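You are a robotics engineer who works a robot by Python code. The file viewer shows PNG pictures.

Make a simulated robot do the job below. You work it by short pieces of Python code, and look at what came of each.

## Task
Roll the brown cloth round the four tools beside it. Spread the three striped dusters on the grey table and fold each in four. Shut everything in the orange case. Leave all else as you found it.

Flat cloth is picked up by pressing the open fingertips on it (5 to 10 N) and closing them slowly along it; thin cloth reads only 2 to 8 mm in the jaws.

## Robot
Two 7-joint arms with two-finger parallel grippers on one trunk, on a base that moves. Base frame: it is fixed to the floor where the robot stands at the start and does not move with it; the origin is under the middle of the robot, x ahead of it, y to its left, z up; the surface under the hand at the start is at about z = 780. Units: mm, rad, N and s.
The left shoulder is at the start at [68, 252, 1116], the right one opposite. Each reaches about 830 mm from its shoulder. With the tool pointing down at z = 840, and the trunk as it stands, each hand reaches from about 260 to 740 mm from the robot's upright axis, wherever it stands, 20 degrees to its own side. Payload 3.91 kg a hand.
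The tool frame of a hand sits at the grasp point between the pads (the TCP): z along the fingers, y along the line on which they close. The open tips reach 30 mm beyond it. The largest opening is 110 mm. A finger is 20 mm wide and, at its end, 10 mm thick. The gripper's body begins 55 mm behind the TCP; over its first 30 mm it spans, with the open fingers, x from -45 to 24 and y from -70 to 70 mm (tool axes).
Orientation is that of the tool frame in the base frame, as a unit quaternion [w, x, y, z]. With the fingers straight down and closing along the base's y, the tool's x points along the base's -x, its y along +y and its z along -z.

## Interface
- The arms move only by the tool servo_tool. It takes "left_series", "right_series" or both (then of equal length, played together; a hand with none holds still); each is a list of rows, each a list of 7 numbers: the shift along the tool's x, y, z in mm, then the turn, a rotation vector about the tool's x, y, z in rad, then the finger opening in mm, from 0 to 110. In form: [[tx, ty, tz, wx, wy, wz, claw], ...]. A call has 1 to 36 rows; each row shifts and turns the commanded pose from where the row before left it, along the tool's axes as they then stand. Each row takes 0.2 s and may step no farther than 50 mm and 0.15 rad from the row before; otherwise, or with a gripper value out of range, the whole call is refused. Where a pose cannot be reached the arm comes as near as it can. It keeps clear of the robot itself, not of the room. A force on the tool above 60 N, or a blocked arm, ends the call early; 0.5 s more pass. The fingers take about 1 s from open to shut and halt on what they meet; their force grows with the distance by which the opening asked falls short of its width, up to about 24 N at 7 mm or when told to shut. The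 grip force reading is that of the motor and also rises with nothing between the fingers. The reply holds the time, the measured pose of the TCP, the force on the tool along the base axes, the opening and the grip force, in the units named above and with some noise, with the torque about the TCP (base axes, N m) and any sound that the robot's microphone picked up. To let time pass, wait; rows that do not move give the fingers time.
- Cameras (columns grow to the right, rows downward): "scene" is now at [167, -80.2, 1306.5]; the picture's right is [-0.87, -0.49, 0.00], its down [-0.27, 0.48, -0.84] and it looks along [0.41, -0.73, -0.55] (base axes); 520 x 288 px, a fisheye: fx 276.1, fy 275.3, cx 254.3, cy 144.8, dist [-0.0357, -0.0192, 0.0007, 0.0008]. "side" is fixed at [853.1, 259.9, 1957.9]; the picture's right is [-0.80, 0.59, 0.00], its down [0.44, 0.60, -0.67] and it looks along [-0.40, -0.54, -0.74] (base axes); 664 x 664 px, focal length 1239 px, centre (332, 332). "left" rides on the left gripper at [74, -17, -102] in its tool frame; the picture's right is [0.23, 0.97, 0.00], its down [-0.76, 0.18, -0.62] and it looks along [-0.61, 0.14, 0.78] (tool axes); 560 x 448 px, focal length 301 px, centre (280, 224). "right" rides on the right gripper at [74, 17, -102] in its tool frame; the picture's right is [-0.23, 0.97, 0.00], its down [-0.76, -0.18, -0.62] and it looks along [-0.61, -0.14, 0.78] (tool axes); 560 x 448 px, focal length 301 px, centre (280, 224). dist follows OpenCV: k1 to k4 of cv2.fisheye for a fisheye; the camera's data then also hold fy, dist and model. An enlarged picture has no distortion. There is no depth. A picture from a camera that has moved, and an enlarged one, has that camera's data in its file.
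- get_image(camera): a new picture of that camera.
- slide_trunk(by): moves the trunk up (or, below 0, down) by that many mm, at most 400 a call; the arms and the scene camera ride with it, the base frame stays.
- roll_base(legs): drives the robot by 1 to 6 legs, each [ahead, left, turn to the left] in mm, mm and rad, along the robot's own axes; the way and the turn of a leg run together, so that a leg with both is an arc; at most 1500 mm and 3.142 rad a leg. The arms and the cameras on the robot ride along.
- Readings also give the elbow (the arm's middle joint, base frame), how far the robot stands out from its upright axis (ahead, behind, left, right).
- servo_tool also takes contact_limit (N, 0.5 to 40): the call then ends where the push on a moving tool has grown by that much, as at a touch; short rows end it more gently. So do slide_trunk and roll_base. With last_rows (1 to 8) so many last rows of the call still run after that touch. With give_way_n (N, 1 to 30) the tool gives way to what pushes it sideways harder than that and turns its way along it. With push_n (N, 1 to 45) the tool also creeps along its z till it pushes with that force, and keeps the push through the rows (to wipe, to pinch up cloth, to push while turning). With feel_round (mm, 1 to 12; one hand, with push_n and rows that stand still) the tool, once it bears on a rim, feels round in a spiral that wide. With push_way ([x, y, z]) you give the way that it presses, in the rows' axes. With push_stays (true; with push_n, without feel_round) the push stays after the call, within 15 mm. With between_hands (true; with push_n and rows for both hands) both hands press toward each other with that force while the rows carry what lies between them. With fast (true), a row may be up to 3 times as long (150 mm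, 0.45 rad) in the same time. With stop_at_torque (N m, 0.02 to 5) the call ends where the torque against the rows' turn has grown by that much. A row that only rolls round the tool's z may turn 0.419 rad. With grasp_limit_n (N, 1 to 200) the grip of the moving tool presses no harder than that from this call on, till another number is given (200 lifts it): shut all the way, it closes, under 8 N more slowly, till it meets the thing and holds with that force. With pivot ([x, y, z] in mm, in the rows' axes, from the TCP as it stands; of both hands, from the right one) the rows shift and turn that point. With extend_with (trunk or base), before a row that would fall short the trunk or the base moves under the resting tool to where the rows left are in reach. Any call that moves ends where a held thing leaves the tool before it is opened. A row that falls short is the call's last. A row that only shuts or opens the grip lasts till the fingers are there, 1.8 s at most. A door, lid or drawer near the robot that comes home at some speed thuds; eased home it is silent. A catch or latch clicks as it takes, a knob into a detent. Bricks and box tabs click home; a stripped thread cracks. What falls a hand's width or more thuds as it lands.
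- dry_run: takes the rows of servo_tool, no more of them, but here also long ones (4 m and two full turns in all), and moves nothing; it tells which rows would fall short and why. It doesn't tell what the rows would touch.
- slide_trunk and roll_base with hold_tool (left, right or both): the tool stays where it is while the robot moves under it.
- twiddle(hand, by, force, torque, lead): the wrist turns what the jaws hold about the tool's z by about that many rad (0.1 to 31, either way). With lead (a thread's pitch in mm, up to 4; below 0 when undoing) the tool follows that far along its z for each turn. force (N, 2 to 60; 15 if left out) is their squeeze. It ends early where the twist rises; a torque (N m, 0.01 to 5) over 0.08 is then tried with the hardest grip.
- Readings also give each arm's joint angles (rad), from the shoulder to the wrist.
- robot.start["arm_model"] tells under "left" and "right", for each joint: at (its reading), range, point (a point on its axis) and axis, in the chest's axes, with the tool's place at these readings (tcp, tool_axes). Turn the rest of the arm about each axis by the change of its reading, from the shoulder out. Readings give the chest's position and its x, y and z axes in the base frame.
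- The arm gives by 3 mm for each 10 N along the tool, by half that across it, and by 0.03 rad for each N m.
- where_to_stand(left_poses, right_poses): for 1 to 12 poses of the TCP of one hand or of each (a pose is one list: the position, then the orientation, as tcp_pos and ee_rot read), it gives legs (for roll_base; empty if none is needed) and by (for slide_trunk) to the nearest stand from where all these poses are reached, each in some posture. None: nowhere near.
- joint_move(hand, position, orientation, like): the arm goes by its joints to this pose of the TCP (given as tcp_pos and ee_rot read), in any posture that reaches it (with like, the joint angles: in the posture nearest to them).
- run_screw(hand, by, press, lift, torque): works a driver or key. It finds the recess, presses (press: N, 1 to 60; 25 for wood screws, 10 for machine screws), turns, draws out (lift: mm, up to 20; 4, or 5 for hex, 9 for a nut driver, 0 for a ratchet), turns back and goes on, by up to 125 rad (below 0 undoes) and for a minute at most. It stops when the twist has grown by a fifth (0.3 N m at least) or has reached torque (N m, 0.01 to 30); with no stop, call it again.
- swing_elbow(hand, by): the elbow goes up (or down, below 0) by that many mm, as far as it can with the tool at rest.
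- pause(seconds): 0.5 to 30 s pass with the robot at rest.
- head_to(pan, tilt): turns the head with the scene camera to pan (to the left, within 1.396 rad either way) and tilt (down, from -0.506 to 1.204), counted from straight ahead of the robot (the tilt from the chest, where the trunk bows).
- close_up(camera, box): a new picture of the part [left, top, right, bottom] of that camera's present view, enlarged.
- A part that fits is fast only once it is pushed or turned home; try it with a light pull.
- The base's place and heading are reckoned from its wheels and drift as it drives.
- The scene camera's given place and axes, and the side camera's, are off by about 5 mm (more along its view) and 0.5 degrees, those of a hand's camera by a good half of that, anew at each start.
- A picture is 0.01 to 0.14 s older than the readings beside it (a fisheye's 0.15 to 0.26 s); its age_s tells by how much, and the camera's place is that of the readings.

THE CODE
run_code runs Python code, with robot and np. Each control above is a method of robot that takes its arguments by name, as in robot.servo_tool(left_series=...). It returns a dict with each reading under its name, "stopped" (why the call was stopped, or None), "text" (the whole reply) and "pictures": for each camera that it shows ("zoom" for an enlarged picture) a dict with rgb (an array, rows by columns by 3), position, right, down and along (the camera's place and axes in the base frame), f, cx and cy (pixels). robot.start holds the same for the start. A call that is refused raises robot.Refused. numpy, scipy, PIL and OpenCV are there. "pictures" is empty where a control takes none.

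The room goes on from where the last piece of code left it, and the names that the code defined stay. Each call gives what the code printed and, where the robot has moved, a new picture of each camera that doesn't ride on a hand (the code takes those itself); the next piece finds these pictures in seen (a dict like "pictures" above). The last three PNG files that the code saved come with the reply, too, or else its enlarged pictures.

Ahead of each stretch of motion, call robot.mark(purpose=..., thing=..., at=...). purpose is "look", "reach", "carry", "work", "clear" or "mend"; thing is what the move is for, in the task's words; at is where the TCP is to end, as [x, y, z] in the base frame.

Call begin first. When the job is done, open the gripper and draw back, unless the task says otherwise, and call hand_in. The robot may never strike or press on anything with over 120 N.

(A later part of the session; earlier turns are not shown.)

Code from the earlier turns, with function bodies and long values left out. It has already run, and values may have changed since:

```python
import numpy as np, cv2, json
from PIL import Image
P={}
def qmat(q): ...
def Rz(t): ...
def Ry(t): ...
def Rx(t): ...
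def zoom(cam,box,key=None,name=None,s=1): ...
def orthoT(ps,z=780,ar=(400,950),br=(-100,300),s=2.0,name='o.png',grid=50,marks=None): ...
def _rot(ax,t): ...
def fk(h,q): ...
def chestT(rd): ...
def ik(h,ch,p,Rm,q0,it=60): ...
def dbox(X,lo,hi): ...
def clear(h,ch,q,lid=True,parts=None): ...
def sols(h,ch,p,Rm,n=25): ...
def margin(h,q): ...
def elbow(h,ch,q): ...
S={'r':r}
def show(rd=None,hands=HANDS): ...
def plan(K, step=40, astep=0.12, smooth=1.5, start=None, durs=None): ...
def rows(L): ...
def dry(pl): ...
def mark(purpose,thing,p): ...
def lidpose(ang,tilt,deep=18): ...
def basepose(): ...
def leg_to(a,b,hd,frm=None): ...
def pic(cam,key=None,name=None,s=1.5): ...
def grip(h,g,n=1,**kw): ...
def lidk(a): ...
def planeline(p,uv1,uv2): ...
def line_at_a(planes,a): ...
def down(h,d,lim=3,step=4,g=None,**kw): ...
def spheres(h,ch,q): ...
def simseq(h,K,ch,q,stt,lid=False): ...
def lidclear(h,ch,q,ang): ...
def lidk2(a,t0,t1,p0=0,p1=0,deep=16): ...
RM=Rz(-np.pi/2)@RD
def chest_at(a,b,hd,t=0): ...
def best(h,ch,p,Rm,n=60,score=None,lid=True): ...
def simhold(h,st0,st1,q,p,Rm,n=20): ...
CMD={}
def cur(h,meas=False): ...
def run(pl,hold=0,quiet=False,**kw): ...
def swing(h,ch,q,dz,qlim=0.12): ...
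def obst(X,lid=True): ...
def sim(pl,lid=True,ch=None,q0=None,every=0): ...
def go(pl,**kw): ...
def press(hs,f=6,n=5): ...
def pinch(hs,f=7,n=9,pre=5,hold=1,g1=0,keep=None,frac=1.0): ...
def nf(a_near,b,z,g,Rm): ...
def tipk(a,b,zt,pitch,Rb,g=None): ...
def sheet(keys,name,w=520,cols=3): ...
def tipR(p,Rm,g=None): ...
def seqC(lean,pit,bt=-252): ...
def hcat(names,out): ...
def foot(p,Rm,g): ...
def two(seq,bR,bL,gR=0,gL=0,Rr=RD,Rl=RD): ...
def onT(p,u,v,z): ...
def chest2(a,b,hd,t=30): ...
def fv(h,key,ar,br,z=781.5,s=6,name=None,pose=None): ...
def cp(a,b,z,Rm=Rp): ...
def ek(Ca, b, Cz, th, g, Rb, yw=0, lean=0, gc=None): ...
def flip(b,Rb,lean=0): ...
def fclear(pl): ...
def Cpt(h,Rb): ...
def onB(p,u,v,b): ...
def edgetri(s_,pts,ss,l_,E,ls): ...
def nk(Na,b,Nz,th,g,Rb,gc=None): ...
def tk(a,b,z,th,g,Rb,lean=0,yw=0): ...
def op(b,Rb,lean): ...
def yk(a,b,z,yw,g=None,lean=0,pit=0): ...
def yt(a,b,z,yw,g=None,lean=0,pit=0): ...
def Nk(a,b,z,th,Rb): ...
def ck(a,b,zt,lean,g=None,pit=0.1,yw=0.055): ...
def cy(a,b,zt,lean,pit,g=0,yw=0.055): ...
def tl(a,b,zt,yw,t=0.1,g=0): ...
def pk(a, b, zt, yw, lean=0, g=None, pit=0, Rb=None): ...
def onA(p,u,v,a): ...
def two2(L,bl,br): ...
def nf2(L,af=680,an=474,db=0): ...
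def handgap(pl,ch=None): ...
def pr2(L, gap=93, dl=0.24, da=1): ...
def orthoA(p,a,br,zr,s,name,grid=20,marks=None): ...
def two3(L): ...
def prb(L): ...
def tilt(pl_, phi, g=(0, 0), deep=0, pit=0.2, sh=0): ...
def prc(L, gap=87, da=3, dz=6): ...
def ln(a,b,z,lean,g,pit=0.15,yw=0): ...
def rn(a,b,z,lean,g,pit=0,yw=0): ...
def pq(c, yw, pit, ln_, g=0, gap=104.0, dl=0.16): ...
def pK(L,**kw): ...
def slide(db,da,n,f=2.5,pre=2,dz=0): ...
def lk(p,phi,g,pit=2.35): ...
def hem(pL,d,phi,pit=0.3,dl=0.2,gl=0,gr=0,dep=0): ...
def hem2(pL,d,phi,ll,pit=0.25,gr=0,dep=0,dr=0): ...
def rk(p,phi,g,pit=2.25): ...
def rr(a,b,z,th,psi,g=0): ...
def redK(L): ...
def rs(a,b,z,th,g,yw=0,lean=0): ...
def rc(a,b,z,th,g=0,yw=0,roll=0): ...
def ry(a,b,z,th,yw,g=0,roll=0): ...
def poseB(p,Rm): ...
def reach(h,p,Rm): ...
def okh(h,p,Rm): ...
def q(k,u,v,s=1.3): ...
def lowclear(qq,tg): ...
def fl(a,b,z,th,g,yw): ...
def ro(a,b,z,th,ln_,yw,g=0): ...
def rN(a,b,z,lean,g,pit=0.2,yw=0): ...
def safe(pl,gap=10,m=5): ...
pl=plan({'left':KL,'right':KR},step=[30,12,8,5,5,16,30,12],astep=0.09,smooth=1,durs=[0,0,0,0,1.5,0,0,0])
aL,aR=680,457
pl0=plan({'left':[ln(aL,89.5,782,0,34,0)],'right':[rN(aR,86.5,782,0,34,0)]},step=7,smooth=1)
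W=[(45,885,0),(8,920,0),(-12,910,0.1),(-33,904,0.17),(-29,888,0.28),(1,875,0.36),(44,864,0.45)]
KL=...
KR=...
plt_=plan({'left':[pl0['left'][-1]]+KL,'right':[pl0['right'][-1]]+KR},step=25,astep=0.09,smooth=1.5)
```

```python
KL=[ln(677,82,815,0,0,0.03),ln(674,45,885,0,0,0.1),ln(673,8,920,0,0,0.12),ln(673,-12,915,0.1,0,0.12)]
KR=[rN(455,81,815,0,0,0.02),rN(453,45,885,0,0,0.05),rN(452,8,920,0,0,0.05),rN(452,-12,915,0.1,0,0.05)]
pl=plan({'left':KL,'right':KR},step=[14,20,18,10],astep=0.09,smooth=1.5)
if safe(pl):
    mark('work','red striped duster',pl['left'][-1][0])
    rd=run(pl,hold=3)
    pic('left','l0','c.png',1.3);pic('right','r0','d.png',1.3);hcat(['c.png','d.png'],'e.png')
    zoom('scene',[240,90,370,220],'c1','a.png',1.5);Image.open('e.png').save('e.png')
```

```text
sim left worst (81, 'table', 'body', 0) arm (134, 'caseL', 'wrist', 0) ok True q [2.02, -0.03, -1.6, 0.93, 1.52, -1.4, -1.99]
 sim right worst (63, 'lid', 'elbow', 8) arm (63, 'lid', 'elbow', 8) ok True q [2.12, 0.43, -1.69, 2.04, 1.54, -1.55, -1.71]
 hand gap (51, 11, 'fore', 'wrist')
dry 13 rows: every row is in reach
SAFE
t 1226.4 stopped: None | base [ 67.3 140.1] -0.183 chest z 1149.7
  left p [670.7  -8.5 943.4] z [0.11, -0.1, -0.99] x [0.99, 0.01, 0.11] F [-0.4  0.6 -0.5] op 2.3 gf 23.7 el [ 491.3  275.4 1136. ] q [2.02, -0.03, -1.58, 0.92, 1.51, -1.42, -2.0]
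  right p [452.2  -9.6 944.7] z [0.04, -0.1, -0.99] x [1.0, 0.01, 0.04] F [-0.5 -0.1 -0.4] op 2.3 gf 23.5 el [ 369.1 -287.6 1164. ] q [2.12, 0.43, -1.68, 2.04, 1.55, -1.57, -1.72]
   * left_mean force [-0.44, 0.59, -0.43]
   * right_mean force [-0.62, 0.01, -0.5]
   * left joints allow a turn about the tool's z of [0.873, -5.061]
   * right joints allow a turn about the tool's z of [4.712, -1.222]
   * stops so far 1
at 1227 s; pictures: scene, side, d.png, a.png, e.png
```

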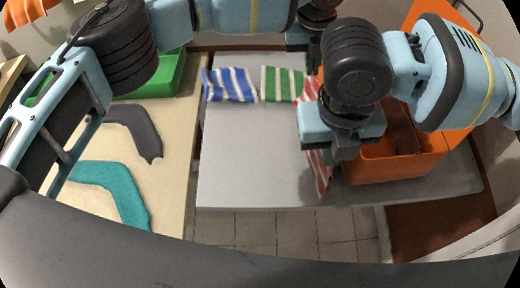

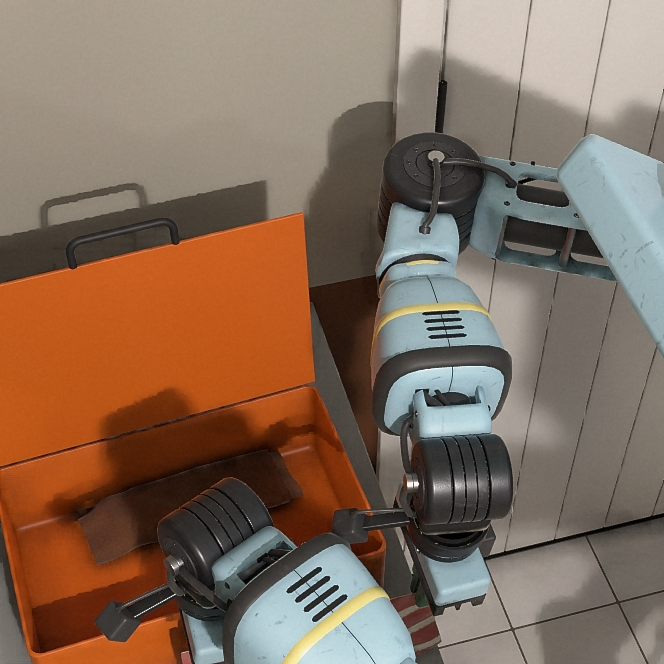

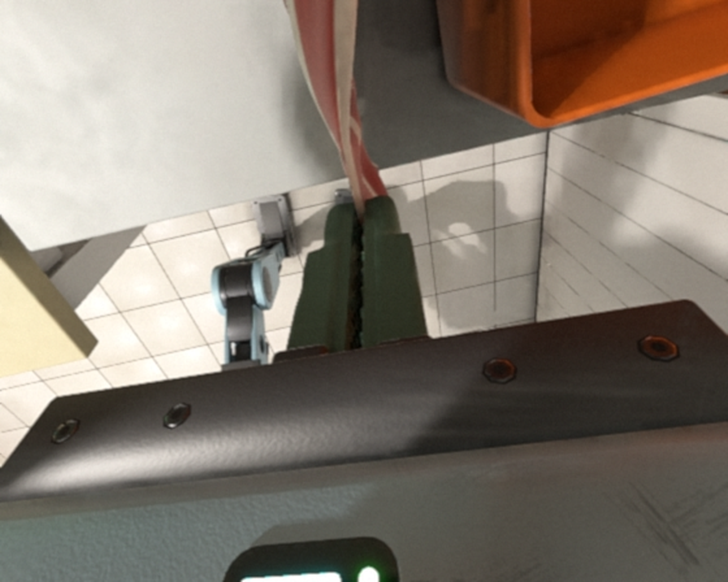

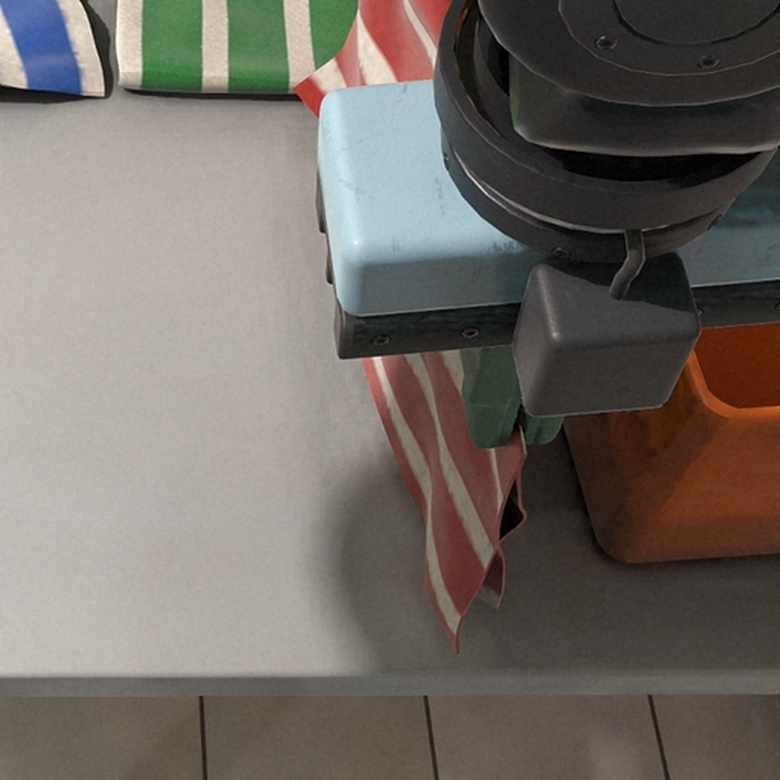

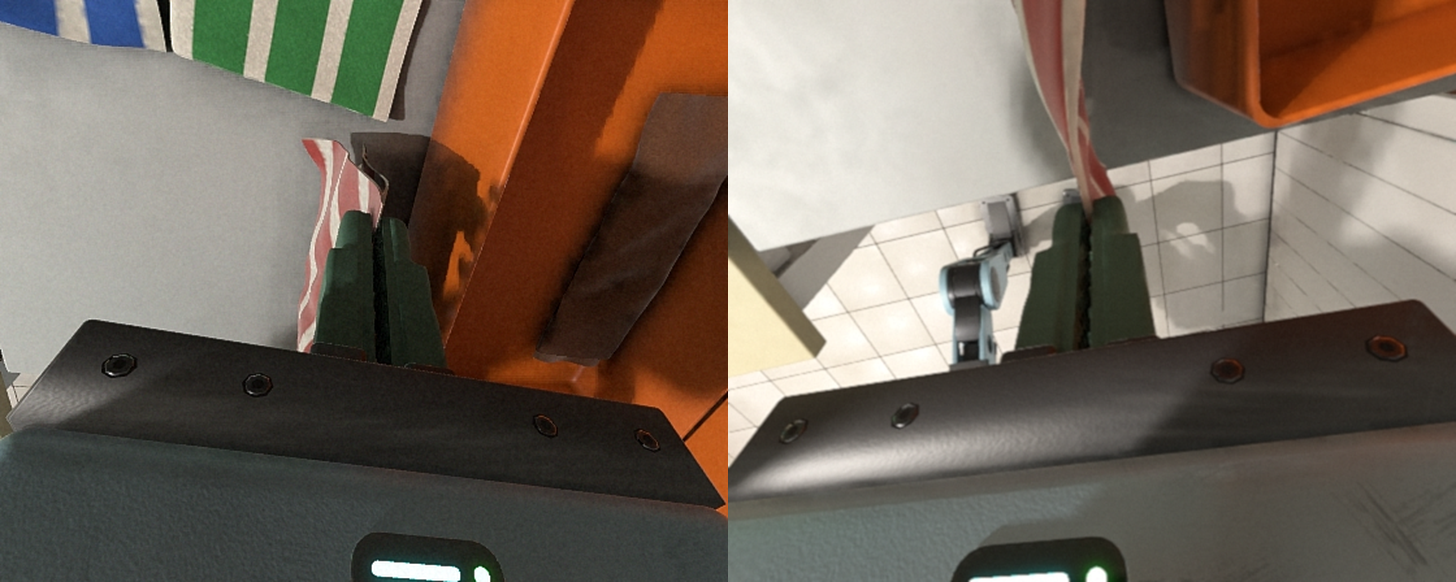

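```python
W=[(-31,905,0.17),(-29,889,0.28),(3,880,0.36),(46,868,0.45)]
KL=[ln(673,b,z,l,0,0.13) for b,z,l in W];KR=[rN(452,b,z,l,0,0.05) for b,z,l in W]
pl=plan({'left':KL,'right':KR},step=[10,8,14,16],astep=0.09,smooth=1.2)
if safe(pl):
    mark('work','red striped duster',pl['left'][-1][0])
    rd=run(pl,hold=1)
    pic('left','l0','c.png',1.3);pic('right','r0','d.png',1.3);hcat(['c.png','d.png'],'e.png')
    zoom('scene',[230,90,360,220],'c1','a.png',1.5);Image.open('e.png').save('e.png')
```

```text
sim left worst (89, 'caseL', 'body', 5) arm (178, 'caseL', 'wrist', 5) ok True q [1.85, 0.39, -1.52, 1.38, 1.46, -1.06, -1.95]
 sim right worst (65, 'lid', 'elbow', 3) arm (65, 'lid', 'elbow', 3) ok True q [2.07, 0.0, -1.83, 1.77, 1.51, -1.76, -1.57]
 hand gap (50, 0, 'fore', 'wrist')
dry 11 rows: every row is in reach
SAFE
t 1229.7 stopped: None | base [ 67.3 140.1] -0.183 chest z 1150.6
  left p [668.5  58.8 893.7] z [0.13, -0.43, -0.89] x [0.99, 0.06, 0.12] F [ 0.1  0.  -0.5] op 2.3 gf 24.1 el [ 498.2  411.8 1083.9] q [1.84, 0.38, -1.52, 1.38, 1.46, -1.06, -1.95]
  right p [449.7  58.6 894.5] z [0.05, -0.43, -0.9] x [1.0, 0.02, 0.05] F [-0.7 -0.3 -0.4] op 2.3 gf 23.9 el [ 412.2 -150.4 1163.1] q [2.12, -0.01, -1.88, 1.77, 1.55, -1.7, -1.57]
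   * left joints allow a turn about the tool's z of [1.047, -5.061]
   * right joints allow a turn about the tool's z of [4.538, -1.396]
   * stops so far 1
at 1230 s; pictures: scene, side, d.png, a.png, e.png
```

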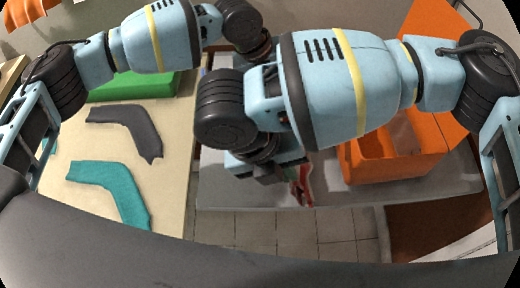

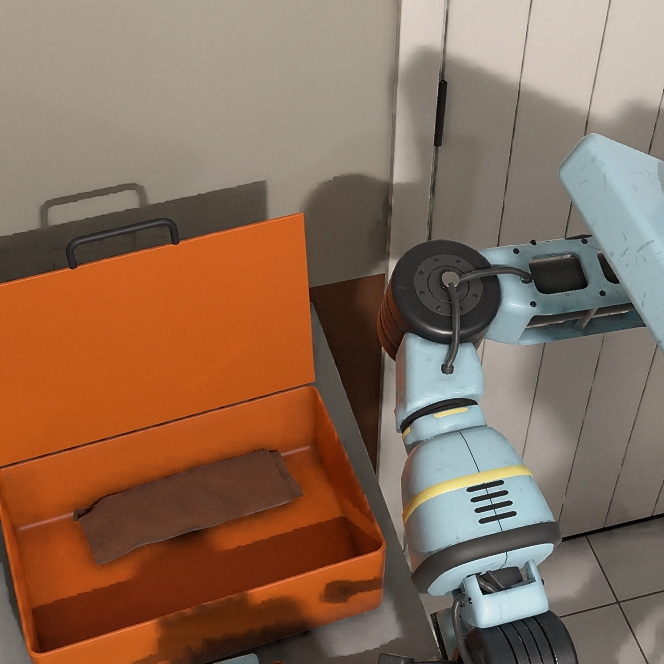

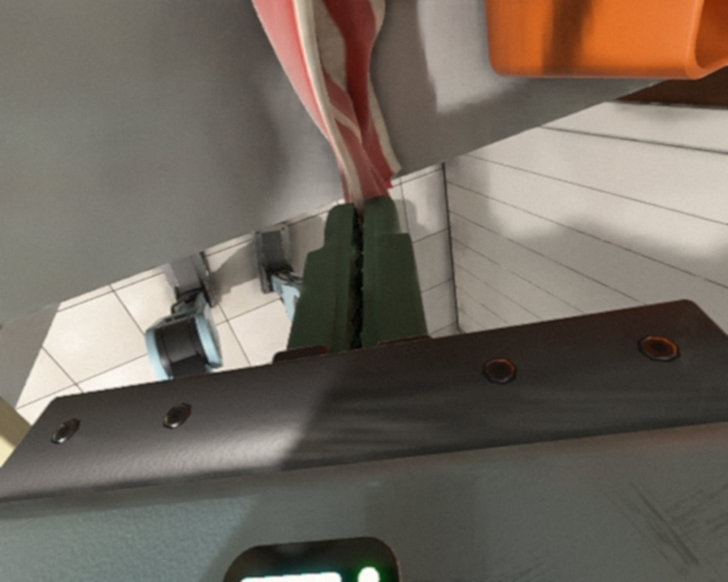

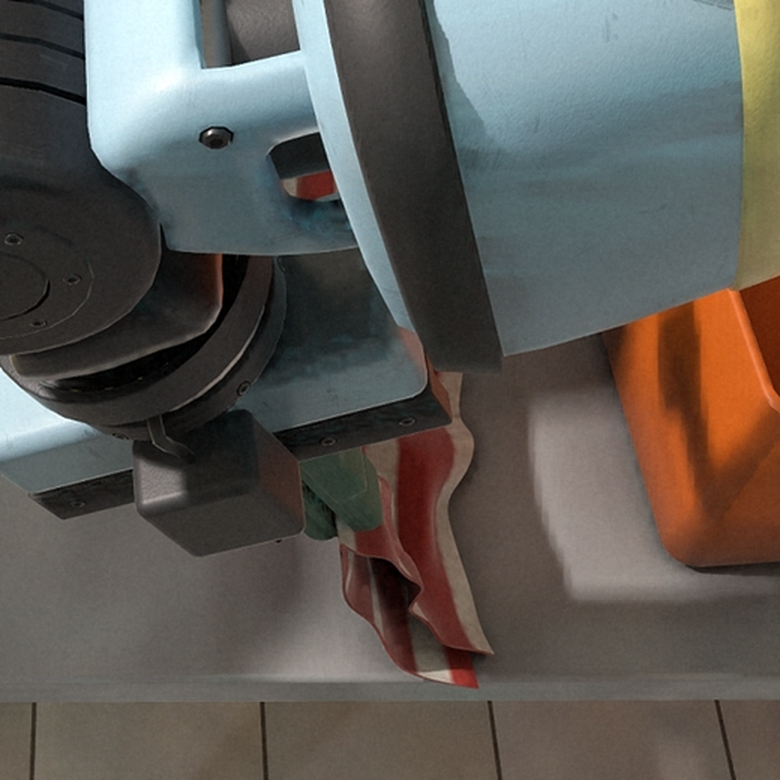

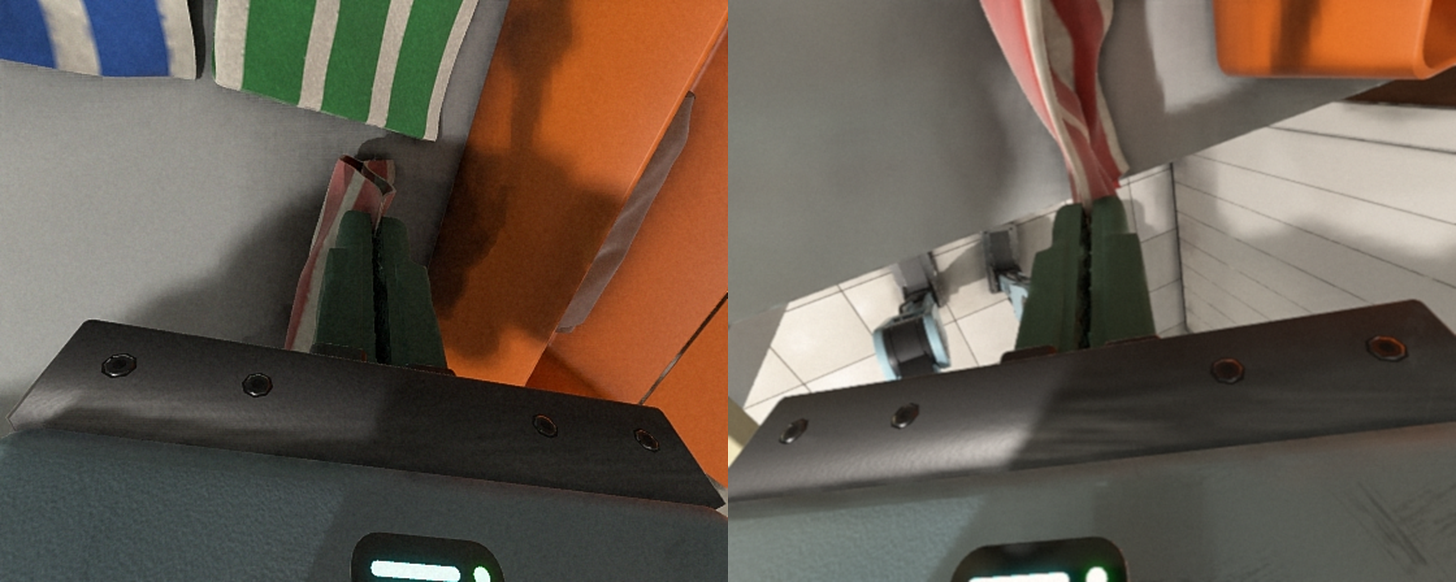

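```python
zoom('left',[230,95,330,175],'l1','c.png',1.5)
```

```text
at 1230 s; pictures: c.png
```

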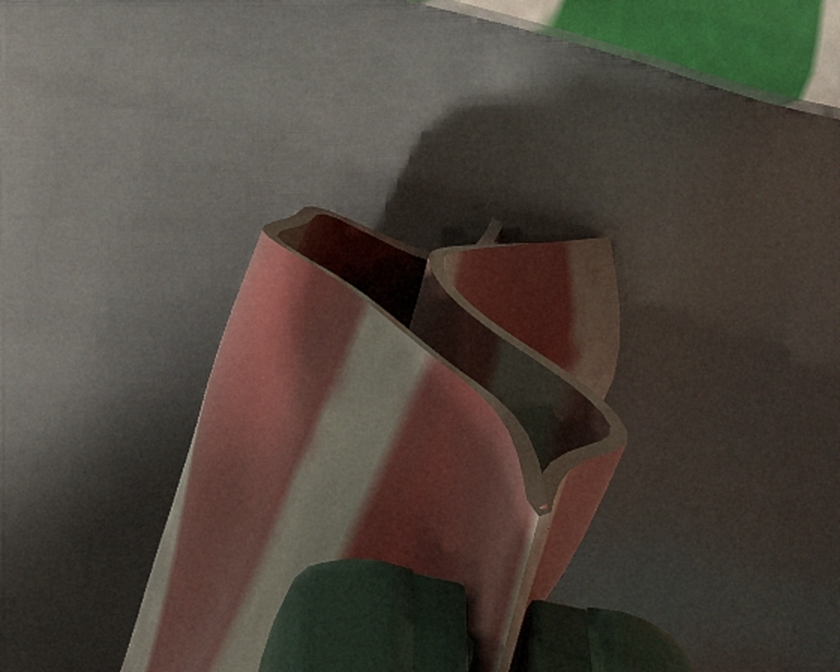

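```python
KL=[ln(673,b,z,l,g,0.13) for b,z,l,g in [(86,840,0.62,0),(120,805,0.8,0),(133,794,0.86,0),(133,799,0.86,13),(150,802,0.86,13),(160,810,0.75,13),(164,830,0.55,24)]]
KR=[rN(452,b,z,l,g,0.05) for b,z,l,g in [(80,836,0.45,0),(113,804,0.49,0),(124,795,0.49,0),(124,797,0.49,14),(140,798,0.42,14),(152,804,0.32,14),(151,830,0.22,24)]]
pl1=plan({'left':KL[:3],'right':KR[:3]},step=[18,16,8],astep=0.09,smooth=1.2)
pl2=plan({'left':KL,'right':KR},step=[18,16,8,5,8,10,14],astep=0.09,smooth=1.0,durs=[0,0,0,3,0,0,0])
safe(pl2,m=-1)
```

```text
sim left worst (24, 'table', 'body', 10) arm (105, 'cream', 'fore', 10) ok True q [1.7, 0.72, -1.46, 1.55, 1.53, -0.92, -2.17]
 sim right worst (63, 'table', 'body', 10) arm (139, 'lid', 'elbow', 0) ok True q [2.0, -0.17, -1.83, 1.58, 1.49, -1.53, -1.56]
 hand gap (53, 0, 'fore', 'wrist')
dry 19 rows: every row is in reach
SAFE
at 1230 s; pictures: scene, side
```

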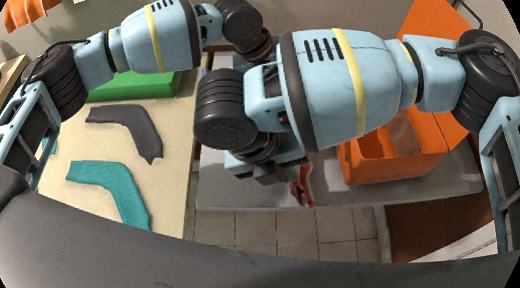

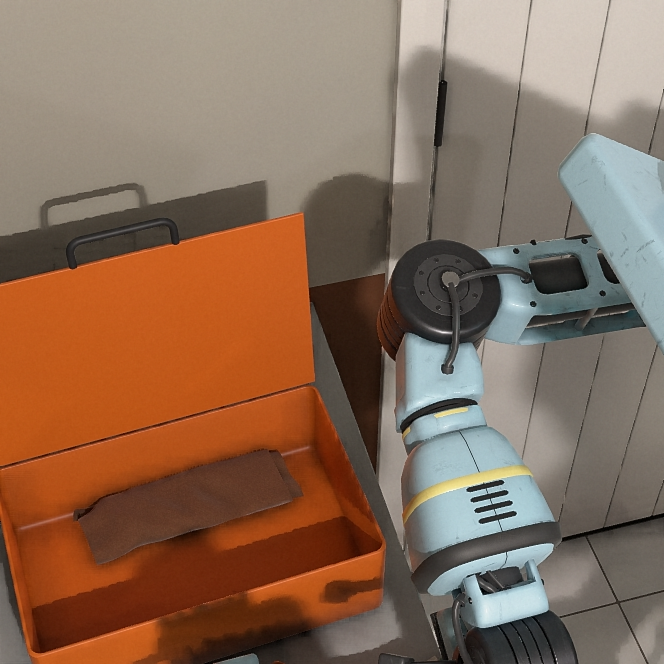

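```python
KL2=KL+[ln(655,190,900,0.3,30,0.1)];KR2=KR+[rN(462,125,880,0.0,24,0.05)]
pl=plan({'left':KL2,'right':KR2},step=[18,16,8,5,8,10,14,28],astep=0.09,smooth=1.0,durs=[0,0,0,3,0,0,0,0])
if safe(pl,m=-1):
    mark('work','red striped duster',pl['left'][-1][0])
    rd=run(pl,hold=2)
    pic('left','l0');pic('right','r0')
    orthoT(P['l0'],784,(520,760),(-60,220),3,'c.png',20)
    orthoT(P['r0'],784,(400,600),(-60,220),3,'d.png',20)
    zoom('scene',[170,60,350,240],'c1','a.png',1.5)
```

```text
sim left worst (24, 'table', 'body', 10) arm (105, 'cream', 'fore', 10) ok True q [1.91, 0.72, -1.5, 1.66, 1.52, -1.26, -2.02]
 sim right worst (63, 'table', 'body', 10) arm (112, 'lid', 'elbow', 22) ok True q [2.05, 0.07, -1.71, 1.79, 1.5, -1.43, -1.6]
 hand gap (53, 0, 'fore', 'wrist')
dry 22 rows: every row is in reach
SAFE
t 1234.8 stopped: None | base [ 67.3 140.1] -0.183 chest z 1148.8
  left p [652.3 199.3 929.7] z [0.1, -0.29, -0.95] x [0.99, 0.03, 0.1] F [-0.2  0.3 -0.7] op 29.4 gf 0.1 el [ 471.8  518.2 1111.1] q [1.92, 0.72, -1.5, 1.66, 1.52, -1.26, -2.02]
  right p [460.6 125.4 911.2] z [0.05, 0.0, -1.0] x [1.0, -0.0, 0.05] F [-0.7 -0.3 -0.4] op 24.6 gf 0.0 el [ 409.4 -179.5 1126.1] q [2.0, 0.08, -1.65, 1.79, 1.47, -1.49, -1.61]
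   * left_mean force [-0.14, 0.77, -0.43]
   * right_mean force [-0.8, -0.03, -0.18]
   * left joints allow a turn about the tool's z of [0.873, -5.061]
   * right joints allow a turn about the tool's z of [4.712, -1.396]
   * stops so far 1
at 1235 s; pictures: scene, side, c.png, d.png, a.png
```

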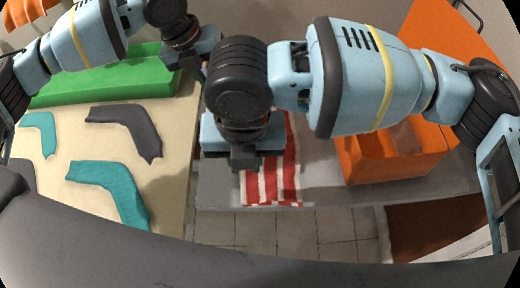

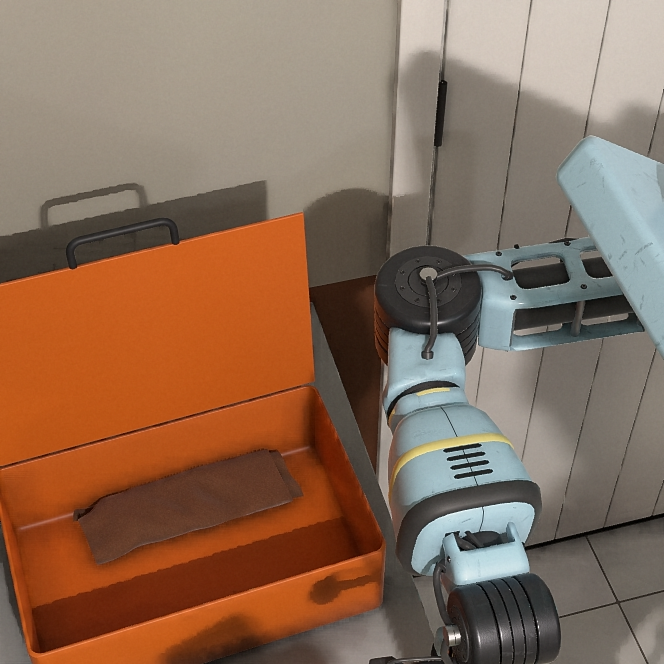

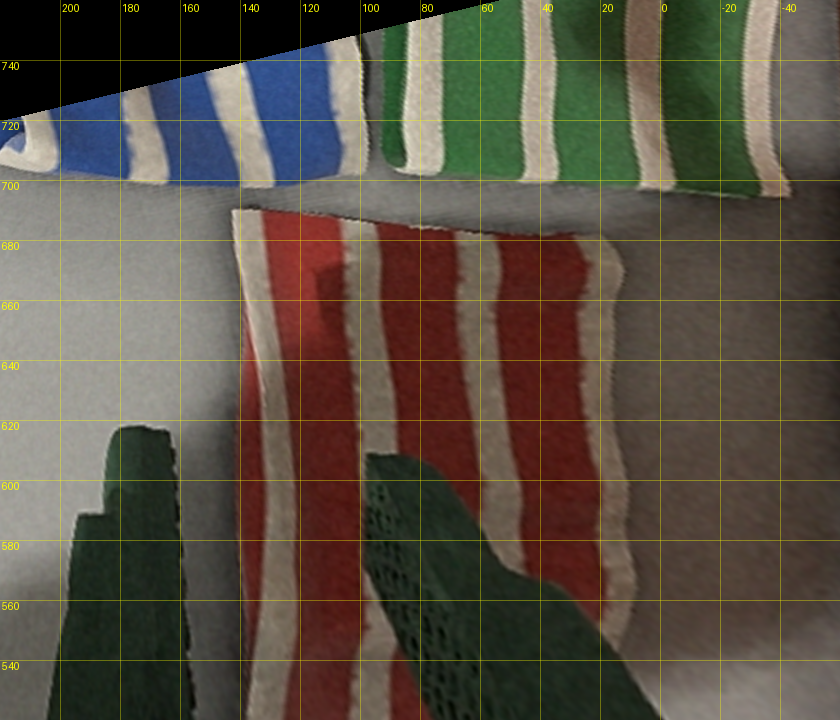

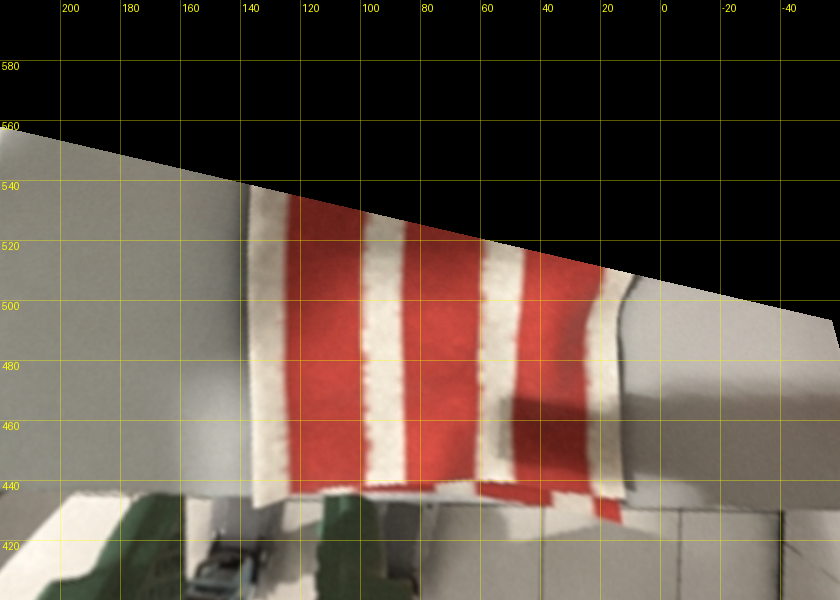

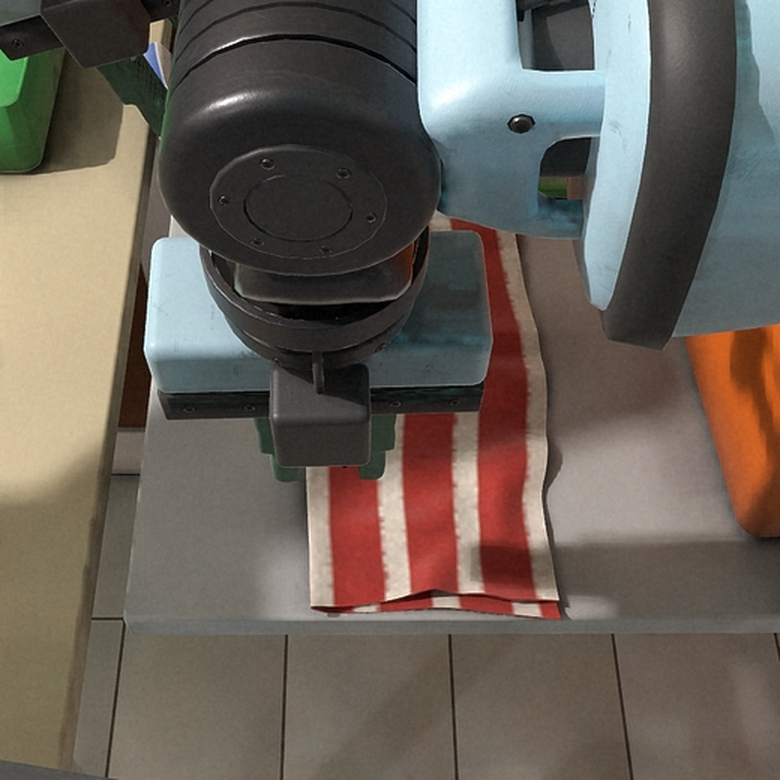

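```python
def pq2(c,pit,g,gap=100,dl=0.16,lr=0.0): return pq(c,0,pit,lr,g,gap=gap,dl=dl)
for pit in (1.0,0.85,0.7):
  for dl,lr in ((0.16,0),(0.3,-0.1),(0.4,0),(0.3,-0.25)):
    l,r=pq2((420,75,780),pit,40,dl=dl,lr=lr)
    t=robot.where_to_stand(left_poses=[poseB(*l[:2])],right_poses=[poseB(*r[:2])])['text']
    print(pit,dl,lr,t.replace('\n',' ')[:200])
```

```text
1.0 0.16 0 legs: [] by: 0.0
1.0 0.3 -0.1 legs: [] by: 0.0
1.0 0.4 0 legs: [] by: 0.0
1.0 0.3 -0.25 legs: [] by: 0.0
0.85 0.16 0 legs: [] by: 0.0
0.85 0.3 -0.1 legs: [] by: 0.0
0.85 0.4 0 legs: [] by: 0.0
0.85 0.3 -0.25 legs: [] by: 0.0
0.7 0.16 0 legs: [] by: 0.0
0.7 0.3 -0.1 legs: [] by: 0.0
0.7 0.4 0 legs: [] by: 0.0
0.7 0.3 -0.25 legs: [] by: 0.0
at 1235 s; pictures: scene, side
```

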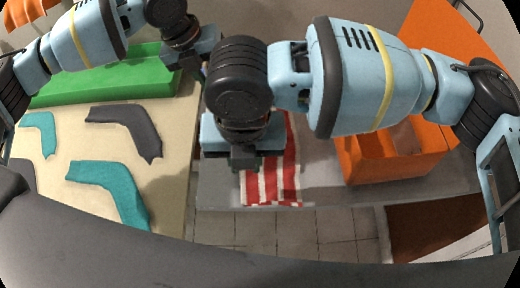

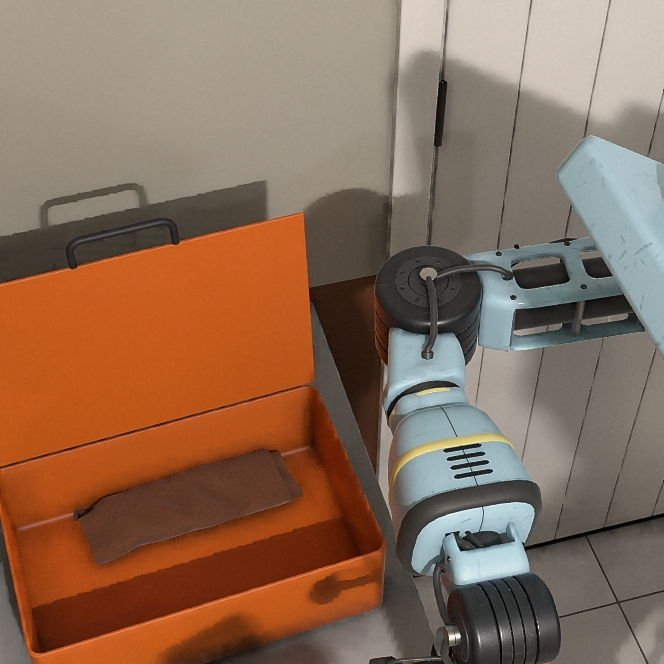

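```python
def pK2(L,**kw):
    ks=[pq2(*k,**kw) for k in L];return {'left':[k[0] for k in ks],'right':[k[1] for k in ks]}
def dryc(K,n=3):
    # coarse dry run through keyframes
    pl=plan(K,step=90,astep=0.3,smooth=0);return dry(pl)
for pit in (1.0,0.85):
  for dl,lr in ((0.16,0),(0.3,-0.1),(0.4,-0.1)):
    K=pK2([((400,75,850),0.6,40),((400,75,775),pit,40),((420,75,780),pit,20)],dl=dl,lr=lr)
    K['left']=[ln(540,215,900,0.3,30,0.1,0.8)]+K['left'];K['right']=[rN(430,50,870,0,30,0.3,-0.8)]+K['right']
    pl=plan(K,step=40,astep=0.14);print('---',pit,dl,lr);sim(pl);handgap(pl);dryc(K)
```

```text
--- 1.0 0.16 0
 sim left worst (37, 'cream', 'cam', 18) arm (111, 'cream', 'fore', 17) ok False q [1.89, -0.13, -2.47, 2.25, 0.38, -1.96, 1.22]
 sim right worst (62, 'lid', 'elbow', 12) arm (62, 'lid', 'elbow', 12) ok True q [1.67, 0.25, -2.27, 2.28, -0.09, -1.84, 0.54]
 hand gap (7, 17, 'body', 'body')
dry 8 rows: every row is in reach
--- 1.0 0.3 -0.1
 sim left worst (32, 'cream', 'cam', 18) arm (105, 'cream', 'fore', 17) ok False q [1.87, -0.08, -2.47, 2.27, 0.29, -1.96, 1.18]
 sim right worst (60, 'lid', 'elbow', 11) arm (60, 'lid', 'elbow', 11) ok False q [1.59, 0.39, -2.21, 2.32, -0.24, -1.69, 0.42]
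 hand gap (17, 14, 'body', 'body')
dry 8 rows: every row is in reach
--- 1.0 0.4 -0.1
 sim left worst (21, 'cream', 'cam', 18) arm (61, 'cream', 'fore', 18) ok False q [1.47, 0.35, -2.15, 2.31, -0.29, -1.87, 0.53]
 sim right worst (60, 'lid', 'elbow', 11) arm (60, 'lid', 'elbow', 11) ok False q [1.59, 0.39, -2.21, 2.32, -0.24, -1.69, 0.42]
 hand gap (20, 14, 'body', 'body')
dry 8 rows: left hand would fall short: row 6, 7 (row 6: joint 4 at its end (1 is at the shoulder); short by 42.0 mm and 0.175 rad; another posture of the arm reaches the last pose; with extend_with the robot looks for a place from which the rows are in reach)
--- 0.85 0.16 0
 sim left worst (49, 'cream', 'cam', 17) arm (88, 'cream', 'fore', 17) ok False q [1.56, 0.27, -2.09, 2.3, 0.08, -1.93, 0.64]
 sim right worst (62, 'lid', 'elbow', 12) arm (62, 'lid', 'elbow', 12) ok True q [1.69, 0.3, -2.16, 2.32, 0.09, -1.74, 0.48]
 hand gap (7, 16, 'body', 'body')
dry 8 rows: every row is in reach
--- 0.85 0.3 -0.1
 sim left worst (44, 'cream', 'cam', 17) arm (84, 'cream', 'fore', 16) ok False q [1.52, 0.32, -2.05, 2.32, -0.01, -1.9, 0.58]
 sim right worst (60, 'lid', 'elbow', 11) arm (60, 'lid', 'elbow', 11) ok False q [1.63, 0.42, -2.11, 2.35, -0.03, -1.61, 0.37]
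 hand gap (21, 14, 'body', 'body')
dry 8 rows: every row is in reach
--- 0.85 0.4 -0.1
 sim left worst (34, 'cream', 'cam', 17) arm (79, 'cream', 'fore', 17) ok False q [1.48, 0.41, -2.04, 2.35, -0.13, -1.78, 0.51]
 sim right worst (60, 'lid', 'elbow', 11) arm (60, 'lid', 'elbow', 11) ok False q [1.63, 0.42, -2.11, 2.35, -0.03, -1.61, 0.37]
 hand gap (23, 14, 'body', 'body')
dry 8 rows: left hand would fall short: row 6, 7 (row 6: joint 4 at its end (1 is at the shoulder); short by 24.0 mm and 0.105 rad; another posture of the arm reaches the last pose; with extend_with the robot looks for a place from which the rows are in reach)
at 1235 s; pictures: scene, side
```

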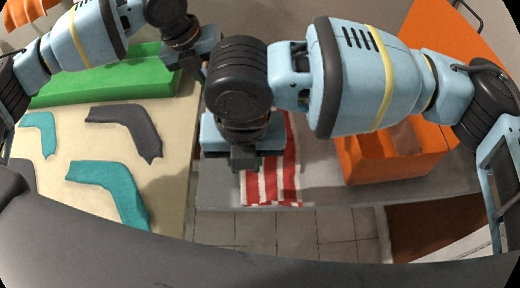

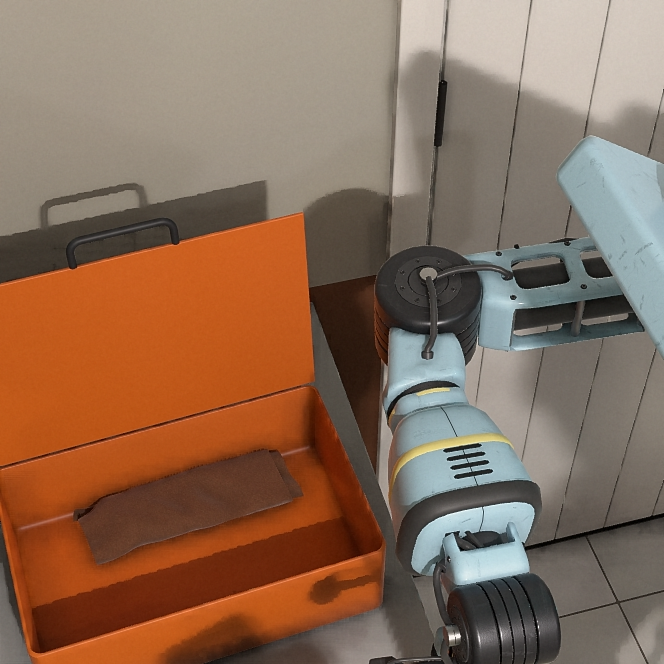

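```python
c0,cR0=chestT(S['r']);bp=basepose();print(c0,bp)
def chs(da,db,dh=0,dz=0):
    o=np.array([bp[0],bp[1],0]);return (o+Rz(dh)@(c0-o)+[da,db,dz],Rz(dh)@cR0)
K=pK2([((400,75,850),0.6,40),((398,75,775),1.0,40),((420,75,780),1.0,20),((430,75,900),0.7,0),((410,75,1030),0.45,0),((400,75,975),0.4,0),((540,75,910),0.35,0),((470,75,860),0.7,0),((420,75,795),1.0,0)],dl=0.2,lr=-0.04)
K['left']=[ln(540,215,900,0.3,30,0.1,0.8)]+K['left'];K['right']=[rN(430,50,870,0,30,0.3,-0.8)]+K['right']
pl=plan(K,step=40,astep=0.14)
for st in ((0,0,0),(-50,0,0),(-80,0,0),(-80,-30,0.1),(-110,-30,0.1),(-80,-40,0.18)):
    print('=====',st);ch=chs(*st);sim(pl,ch=ch);handgap(pl,ch=ch)
    qr=np.array([1.7,0.3,-1.9,1.7,0.5,-1.0,0.0]);ql=np.array(S['r']['left_joint angles'])
    for nm,h,k,q0 in (('case hem640','right',rs(645,-154,800,0.65,0),qr),('case hi','right',rs(760,-148,905,0.5,0),qr),('case hi2','right',rs(700,-100,1010,0.5,0),qr),('green','right',rs(740,25,783,0.5,0),qr),('blue L','left',pk(740,160,783,0,0,0,0.5,Rb=RM),ql),('green L','left',pk(740,25,783,0,0,0,0.6,Rb=RM),ql)):
        qq,ok=ik(h,ch,k[0],k[1],q0,200);print('   ',nm,ok,np.round(qq,2).tolist(),clear(h,ch,qq))
```

```text
[ 108.2  129.1 1148.8] (np.float64(67.32688984545541), np.float64(140.138466895203), -0.18300000000000005)
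===== (0, 0, 0)
 sim left worst (45, 'cream', 'cam', 17) arm (115, 'cream', 'fore', 17) ok False q [1.92, -0.12, -2.44, 2.29, 0.4, -1.98, 1.21]
 sim right worst (59, 'lid', 'elbow', 21) arm (59, 'lid', 'elbow', 21) ok False q [1.55, 0.38, -2.12, 2.34, -0.2, -1.79, 0.34]
 hand gap (-4, 21, 'body', 'body')
    case hem640 True [1.93, 0.68, -1.94, 1.72, 0.73, -0.85, -0.28] (17, 'caseL', 'body')
    case hi True [2.11, 0.37, -1.86, 1.1, 1.46, -0.95, -0.93] (55, 'lid', 'cam')
    case hi2 True [2.28, 0.46, -1.75, 1.45, 1.42, -1.19, -0.7] (93, 'lid', 'elbow')
    green True [1.87, 0.01, -1.86, 0.95, 1.16, -0.91, -0.58] (-11, 'caseL', 'cam')
    blue L True [1.69, 0.41, -1.54, 1.36, 0.8, -1.22, -0.3] (50, 'table', 'body')
    green L True [1.68, 0.02, -1.54, 0.99, 0.66, -1.21, -0.23] (35, 'caseL', 'body')
===== (-50, 0, 0)
 sim left worst (45, 'cream', 'cam', 17) arm (77, 'cream', 'fore', 35) ok True q [1.44, 0.39, -1.93, 2.24, -0.18, -1.88, 0.38]
 sim right worst (85, 'caseN', 'cam', 31) arm (104, 'lid', 'elbow', 10) ok True q [1.61, 0.4, -2.05, 2.24, -0.12, -1.64, 0.32]
 hand gap (11, 17, 'body', 'body')
    case hem640 True [1.94, 0.57, -1.94, 1.5, 0.86, -0.76, -0.4] (17, 'caseL', 'body')
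    case hi True [2.04, 0.16, -1.82, 0.64, 1.61, -0.96, -1.22] (55, 'lid', 'cam')
    case hi2 True [2.25, 0.33, -1.76, 1.16, 1.49, -1.15, -0.87] (115, 'lid', 'fore')
    green True [1.77, -0.31, -1.76, 0.2, 1.41, -0.84, -1.11] (-11, 'caseL', 'cam')
    blue L True [1.72, 0.32, -1.54, 1.08, 0.88, -1.12, -0.46] (50, 'table', 'body')
    green L True [1.71, -0.13, -1.52, 0.59, 0.76, -1.04, -0.44] (35, 'caseL', 'body')
===== (-80, 0, 0)
 sim left worst (45, 'cream', 'cam', 17) arm (83, 'cream', 'fore', 35) ok True q [1.48, 0.42, -1.9, 2.2, -0.13, -1.79, 0.37]
 sim right worst (85, 'caseN', 'cam', 31) arm (131, 'lid', 'elbow', 10) ok True q [1.63, 0.4, -2.0, 2.17, -0.08, -1.55, 0.29]
 hand gap (11, 17, 'body', 'body')
    case hem640 True [1.95, 0.49, -1.95, 1.34, 0.96, -0.71, -0.5] (17, 'caseL', 'body')
    case hi False [2.02, 0.06, -1.88, 0.44, 1.76, -0.94, -1.36] (55, 'lid', 'cam')
    case hi2 True [2.22, 0.22, -1.75, 0.94, 1.54, -1.14, -1.0] (121, 'lid', 'cam')
    green False [1.77, -0.34, -2.06, 0.11, 1.8, -0.82, -1.21] (-23, 'caseL', 'cam')
    blue L True [1.74, 0.23, -1.53, 0.87, 0.94, -1.05, -0.58] (50, 'table', 'body')
    green L False [1.74, -0.36, -2.03, 0.06, 1.46, -0.83, -0.73] (37, 'table', 'body')
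===== (-80, -30, 0.1)
 sim left worst (45, 'cream', 'cam', 17) arm (87, 'cream', 'fore', 17) ok True q [1.48, 0.44, -1.9, 2.2, -0.16, -1.69, 0.31]
 sim right worst (85, 'caseN', 'cam', 31) arm (96, 'lid', 'elbow', 28) ok True q [1.64, 0.37, -2.04, 2.18, -0.05, -1.67, 0.39]
 hand gap (11, 17, 'body', 'body')
    case hem640 True [1.93, 0.6, -1.93, 1.48, 0.85, -0.8, -0.36] (17, 'caseL', 'body')
    case hi True [2.03, 0.19, -1.81, 0.59, 1.6, -0.96, -1.2] (55, 'lid', 'cam')
    case hi2 True [2.24, 0.36, -1.76, 1.12, 1.47, -1.17, -0.84] (111, 'lid', 'fore')
    green False [1.83, -0.19, -2.01, 0.36, 1.59, -0.81, -0.95] (-17, 'caseL', 'cam')
    blue L True [1.74, 0.11, -1.53, 0.71, 0.99, -1.0, -0.72] (50, 'table', 'body')
    green L False [1.74, -0.37, -2.23, 0.06, 1.69, -0.81, -0.78] (35, 'table', 'body')
===== (-110, -30, 0.1)
 sim left worst (45, 'cream', 'cam', 17) arm (93, 'cream', 'fore', 17) ok True q [1.52, 0.46, -1.88, 2.14, -0.11, -1.6, 0.31]
 sim right worst (85, 'caseN', 'cam', 31) arm (124, 'lid', 'elbow', 11) ok True q [1.66, 0.38, -2.0, 2.11, -0.01, -1.58, 0.36]
 hand gap (11, 17, 'body', 'body')
    case hem640 True [1.94, 0.53, -1.93, 1.33, 0.95, -0.74, -0.45] (17, 'caseL', 'body')
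    case hi False [2.04, 0.13, -1.94, 0.47, 1.79, -0.92, -1.29] (54, 'lid', 'cam')
    case hi2 True [2.22, 0.26, -1.76, 0.89, 1.52, -1.15, -0.98] (121, 'lid', 'cam')
    green False [1.77, -0.27, -2.07, 0.11, 1.81, -0.83, -1.16] (-26, 'caseL', 'cam')
    blue L False [1.77, -0.16, -1.53, 0.14, 1.21, -0.86, -1.07] (51, 'table', 'body')
    green L False [1.96, -0.24, -2.48, 0.56, 1.76, -0.67, -0.46] (40, 'table', 'body')
===== (-80, -40, 0.18)
 sim left worst (45, 'cream', 'cam', 17) arm (90, 'cream', 'fore', 17) ok True q [1.5, 0.41, -1.9, 2.17, -0.14, -1.62, 0.28]
 sim right worst (75, 'lid', 'elbow', 21) arm (75, 'lid', 'elbow', 21) ok True q [1.64, 0.4, -2.06, 2.22, -0.04, -1.74, 0.43]
 hand gap (11, 17, 'body', 'body')
    case hem640 True [1.93, 0.72, -1.92, 1.58, 0.79, -0.84, -0.29] (17, 'caseL', 'body')
    case hi True [2.07, 0.37, -1.85, 0.84, 1.53, -0.96, -1.03] (55, 'lid', 'cam')
    case hi2 True [2.26, 0.49, -1.77, 1.25, 1.43, -1.19, -0.76] (100, 'lid', 'elbow')
    green True [1.82, -0.07, -1.81, 0.48, 1.33, -0.87, -0.85] (-11, 'caseL', 'cam')
    blue L True [1.75, -0.08, -1.51, 0.45, 1.06, -0.94, -0.89] (50, 'table', 'body')
    green L False [1.73, -0.37, -2.2, 0.06, 1.65, -0.81, -0.81] (29, 'table', 'body')
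at 1235 s; pictures: none, as the robot has not moved
```

```python
a0,b0,h0=basepose();leg=leg_to(a0-55,b0,h0);print(leg)
mark('reach','red striped duster',(405,125,911))
rd=robot.roll_base(legs=[leg]);S['r']=rd;CMD.clear();show(rd)
pic('left','l0');pic('right','r0')
orthoT(P['r0'],780,(380,520),(-100,260),2.5,'d.png',20)
orthoT(P['l0'],784,(480,720),(-100,260),2.5,'c.png',20)
```

```text
[-54.081619766909874, -10.008916194442977, 0.0]
t 1236.1 stopped: None | base [  4.8 138.4] -0.181 chest z 1148.9
  left p [595.2 198.8 930.1] z [0.1, -0.29, -0.95] x [0.99, 0.03, 0.1] F [ 0.2  0.2 -0.4] op 29.4 gf 0.0 el [ 415.3  517.2 1110.9] q [1.92, 0.72, -1.5, 1.66, 1.52, -1.26, -2.02]
  right p [403.6 125.2 911.9] z [0.05, -0.0, -1.0] x [1.0, 0.0, 0.05] F [-0.6 -0.  -0.5] op 24.6 gf 0.0 el [ 352.8 -179.5 1126.1] q [2.0, 0.08, -1.66, 1.79, 1.47, -1.49, -1.6]
   * stops so far 1
at 1236 s; pictures: scene, side, d.png, c.png
```

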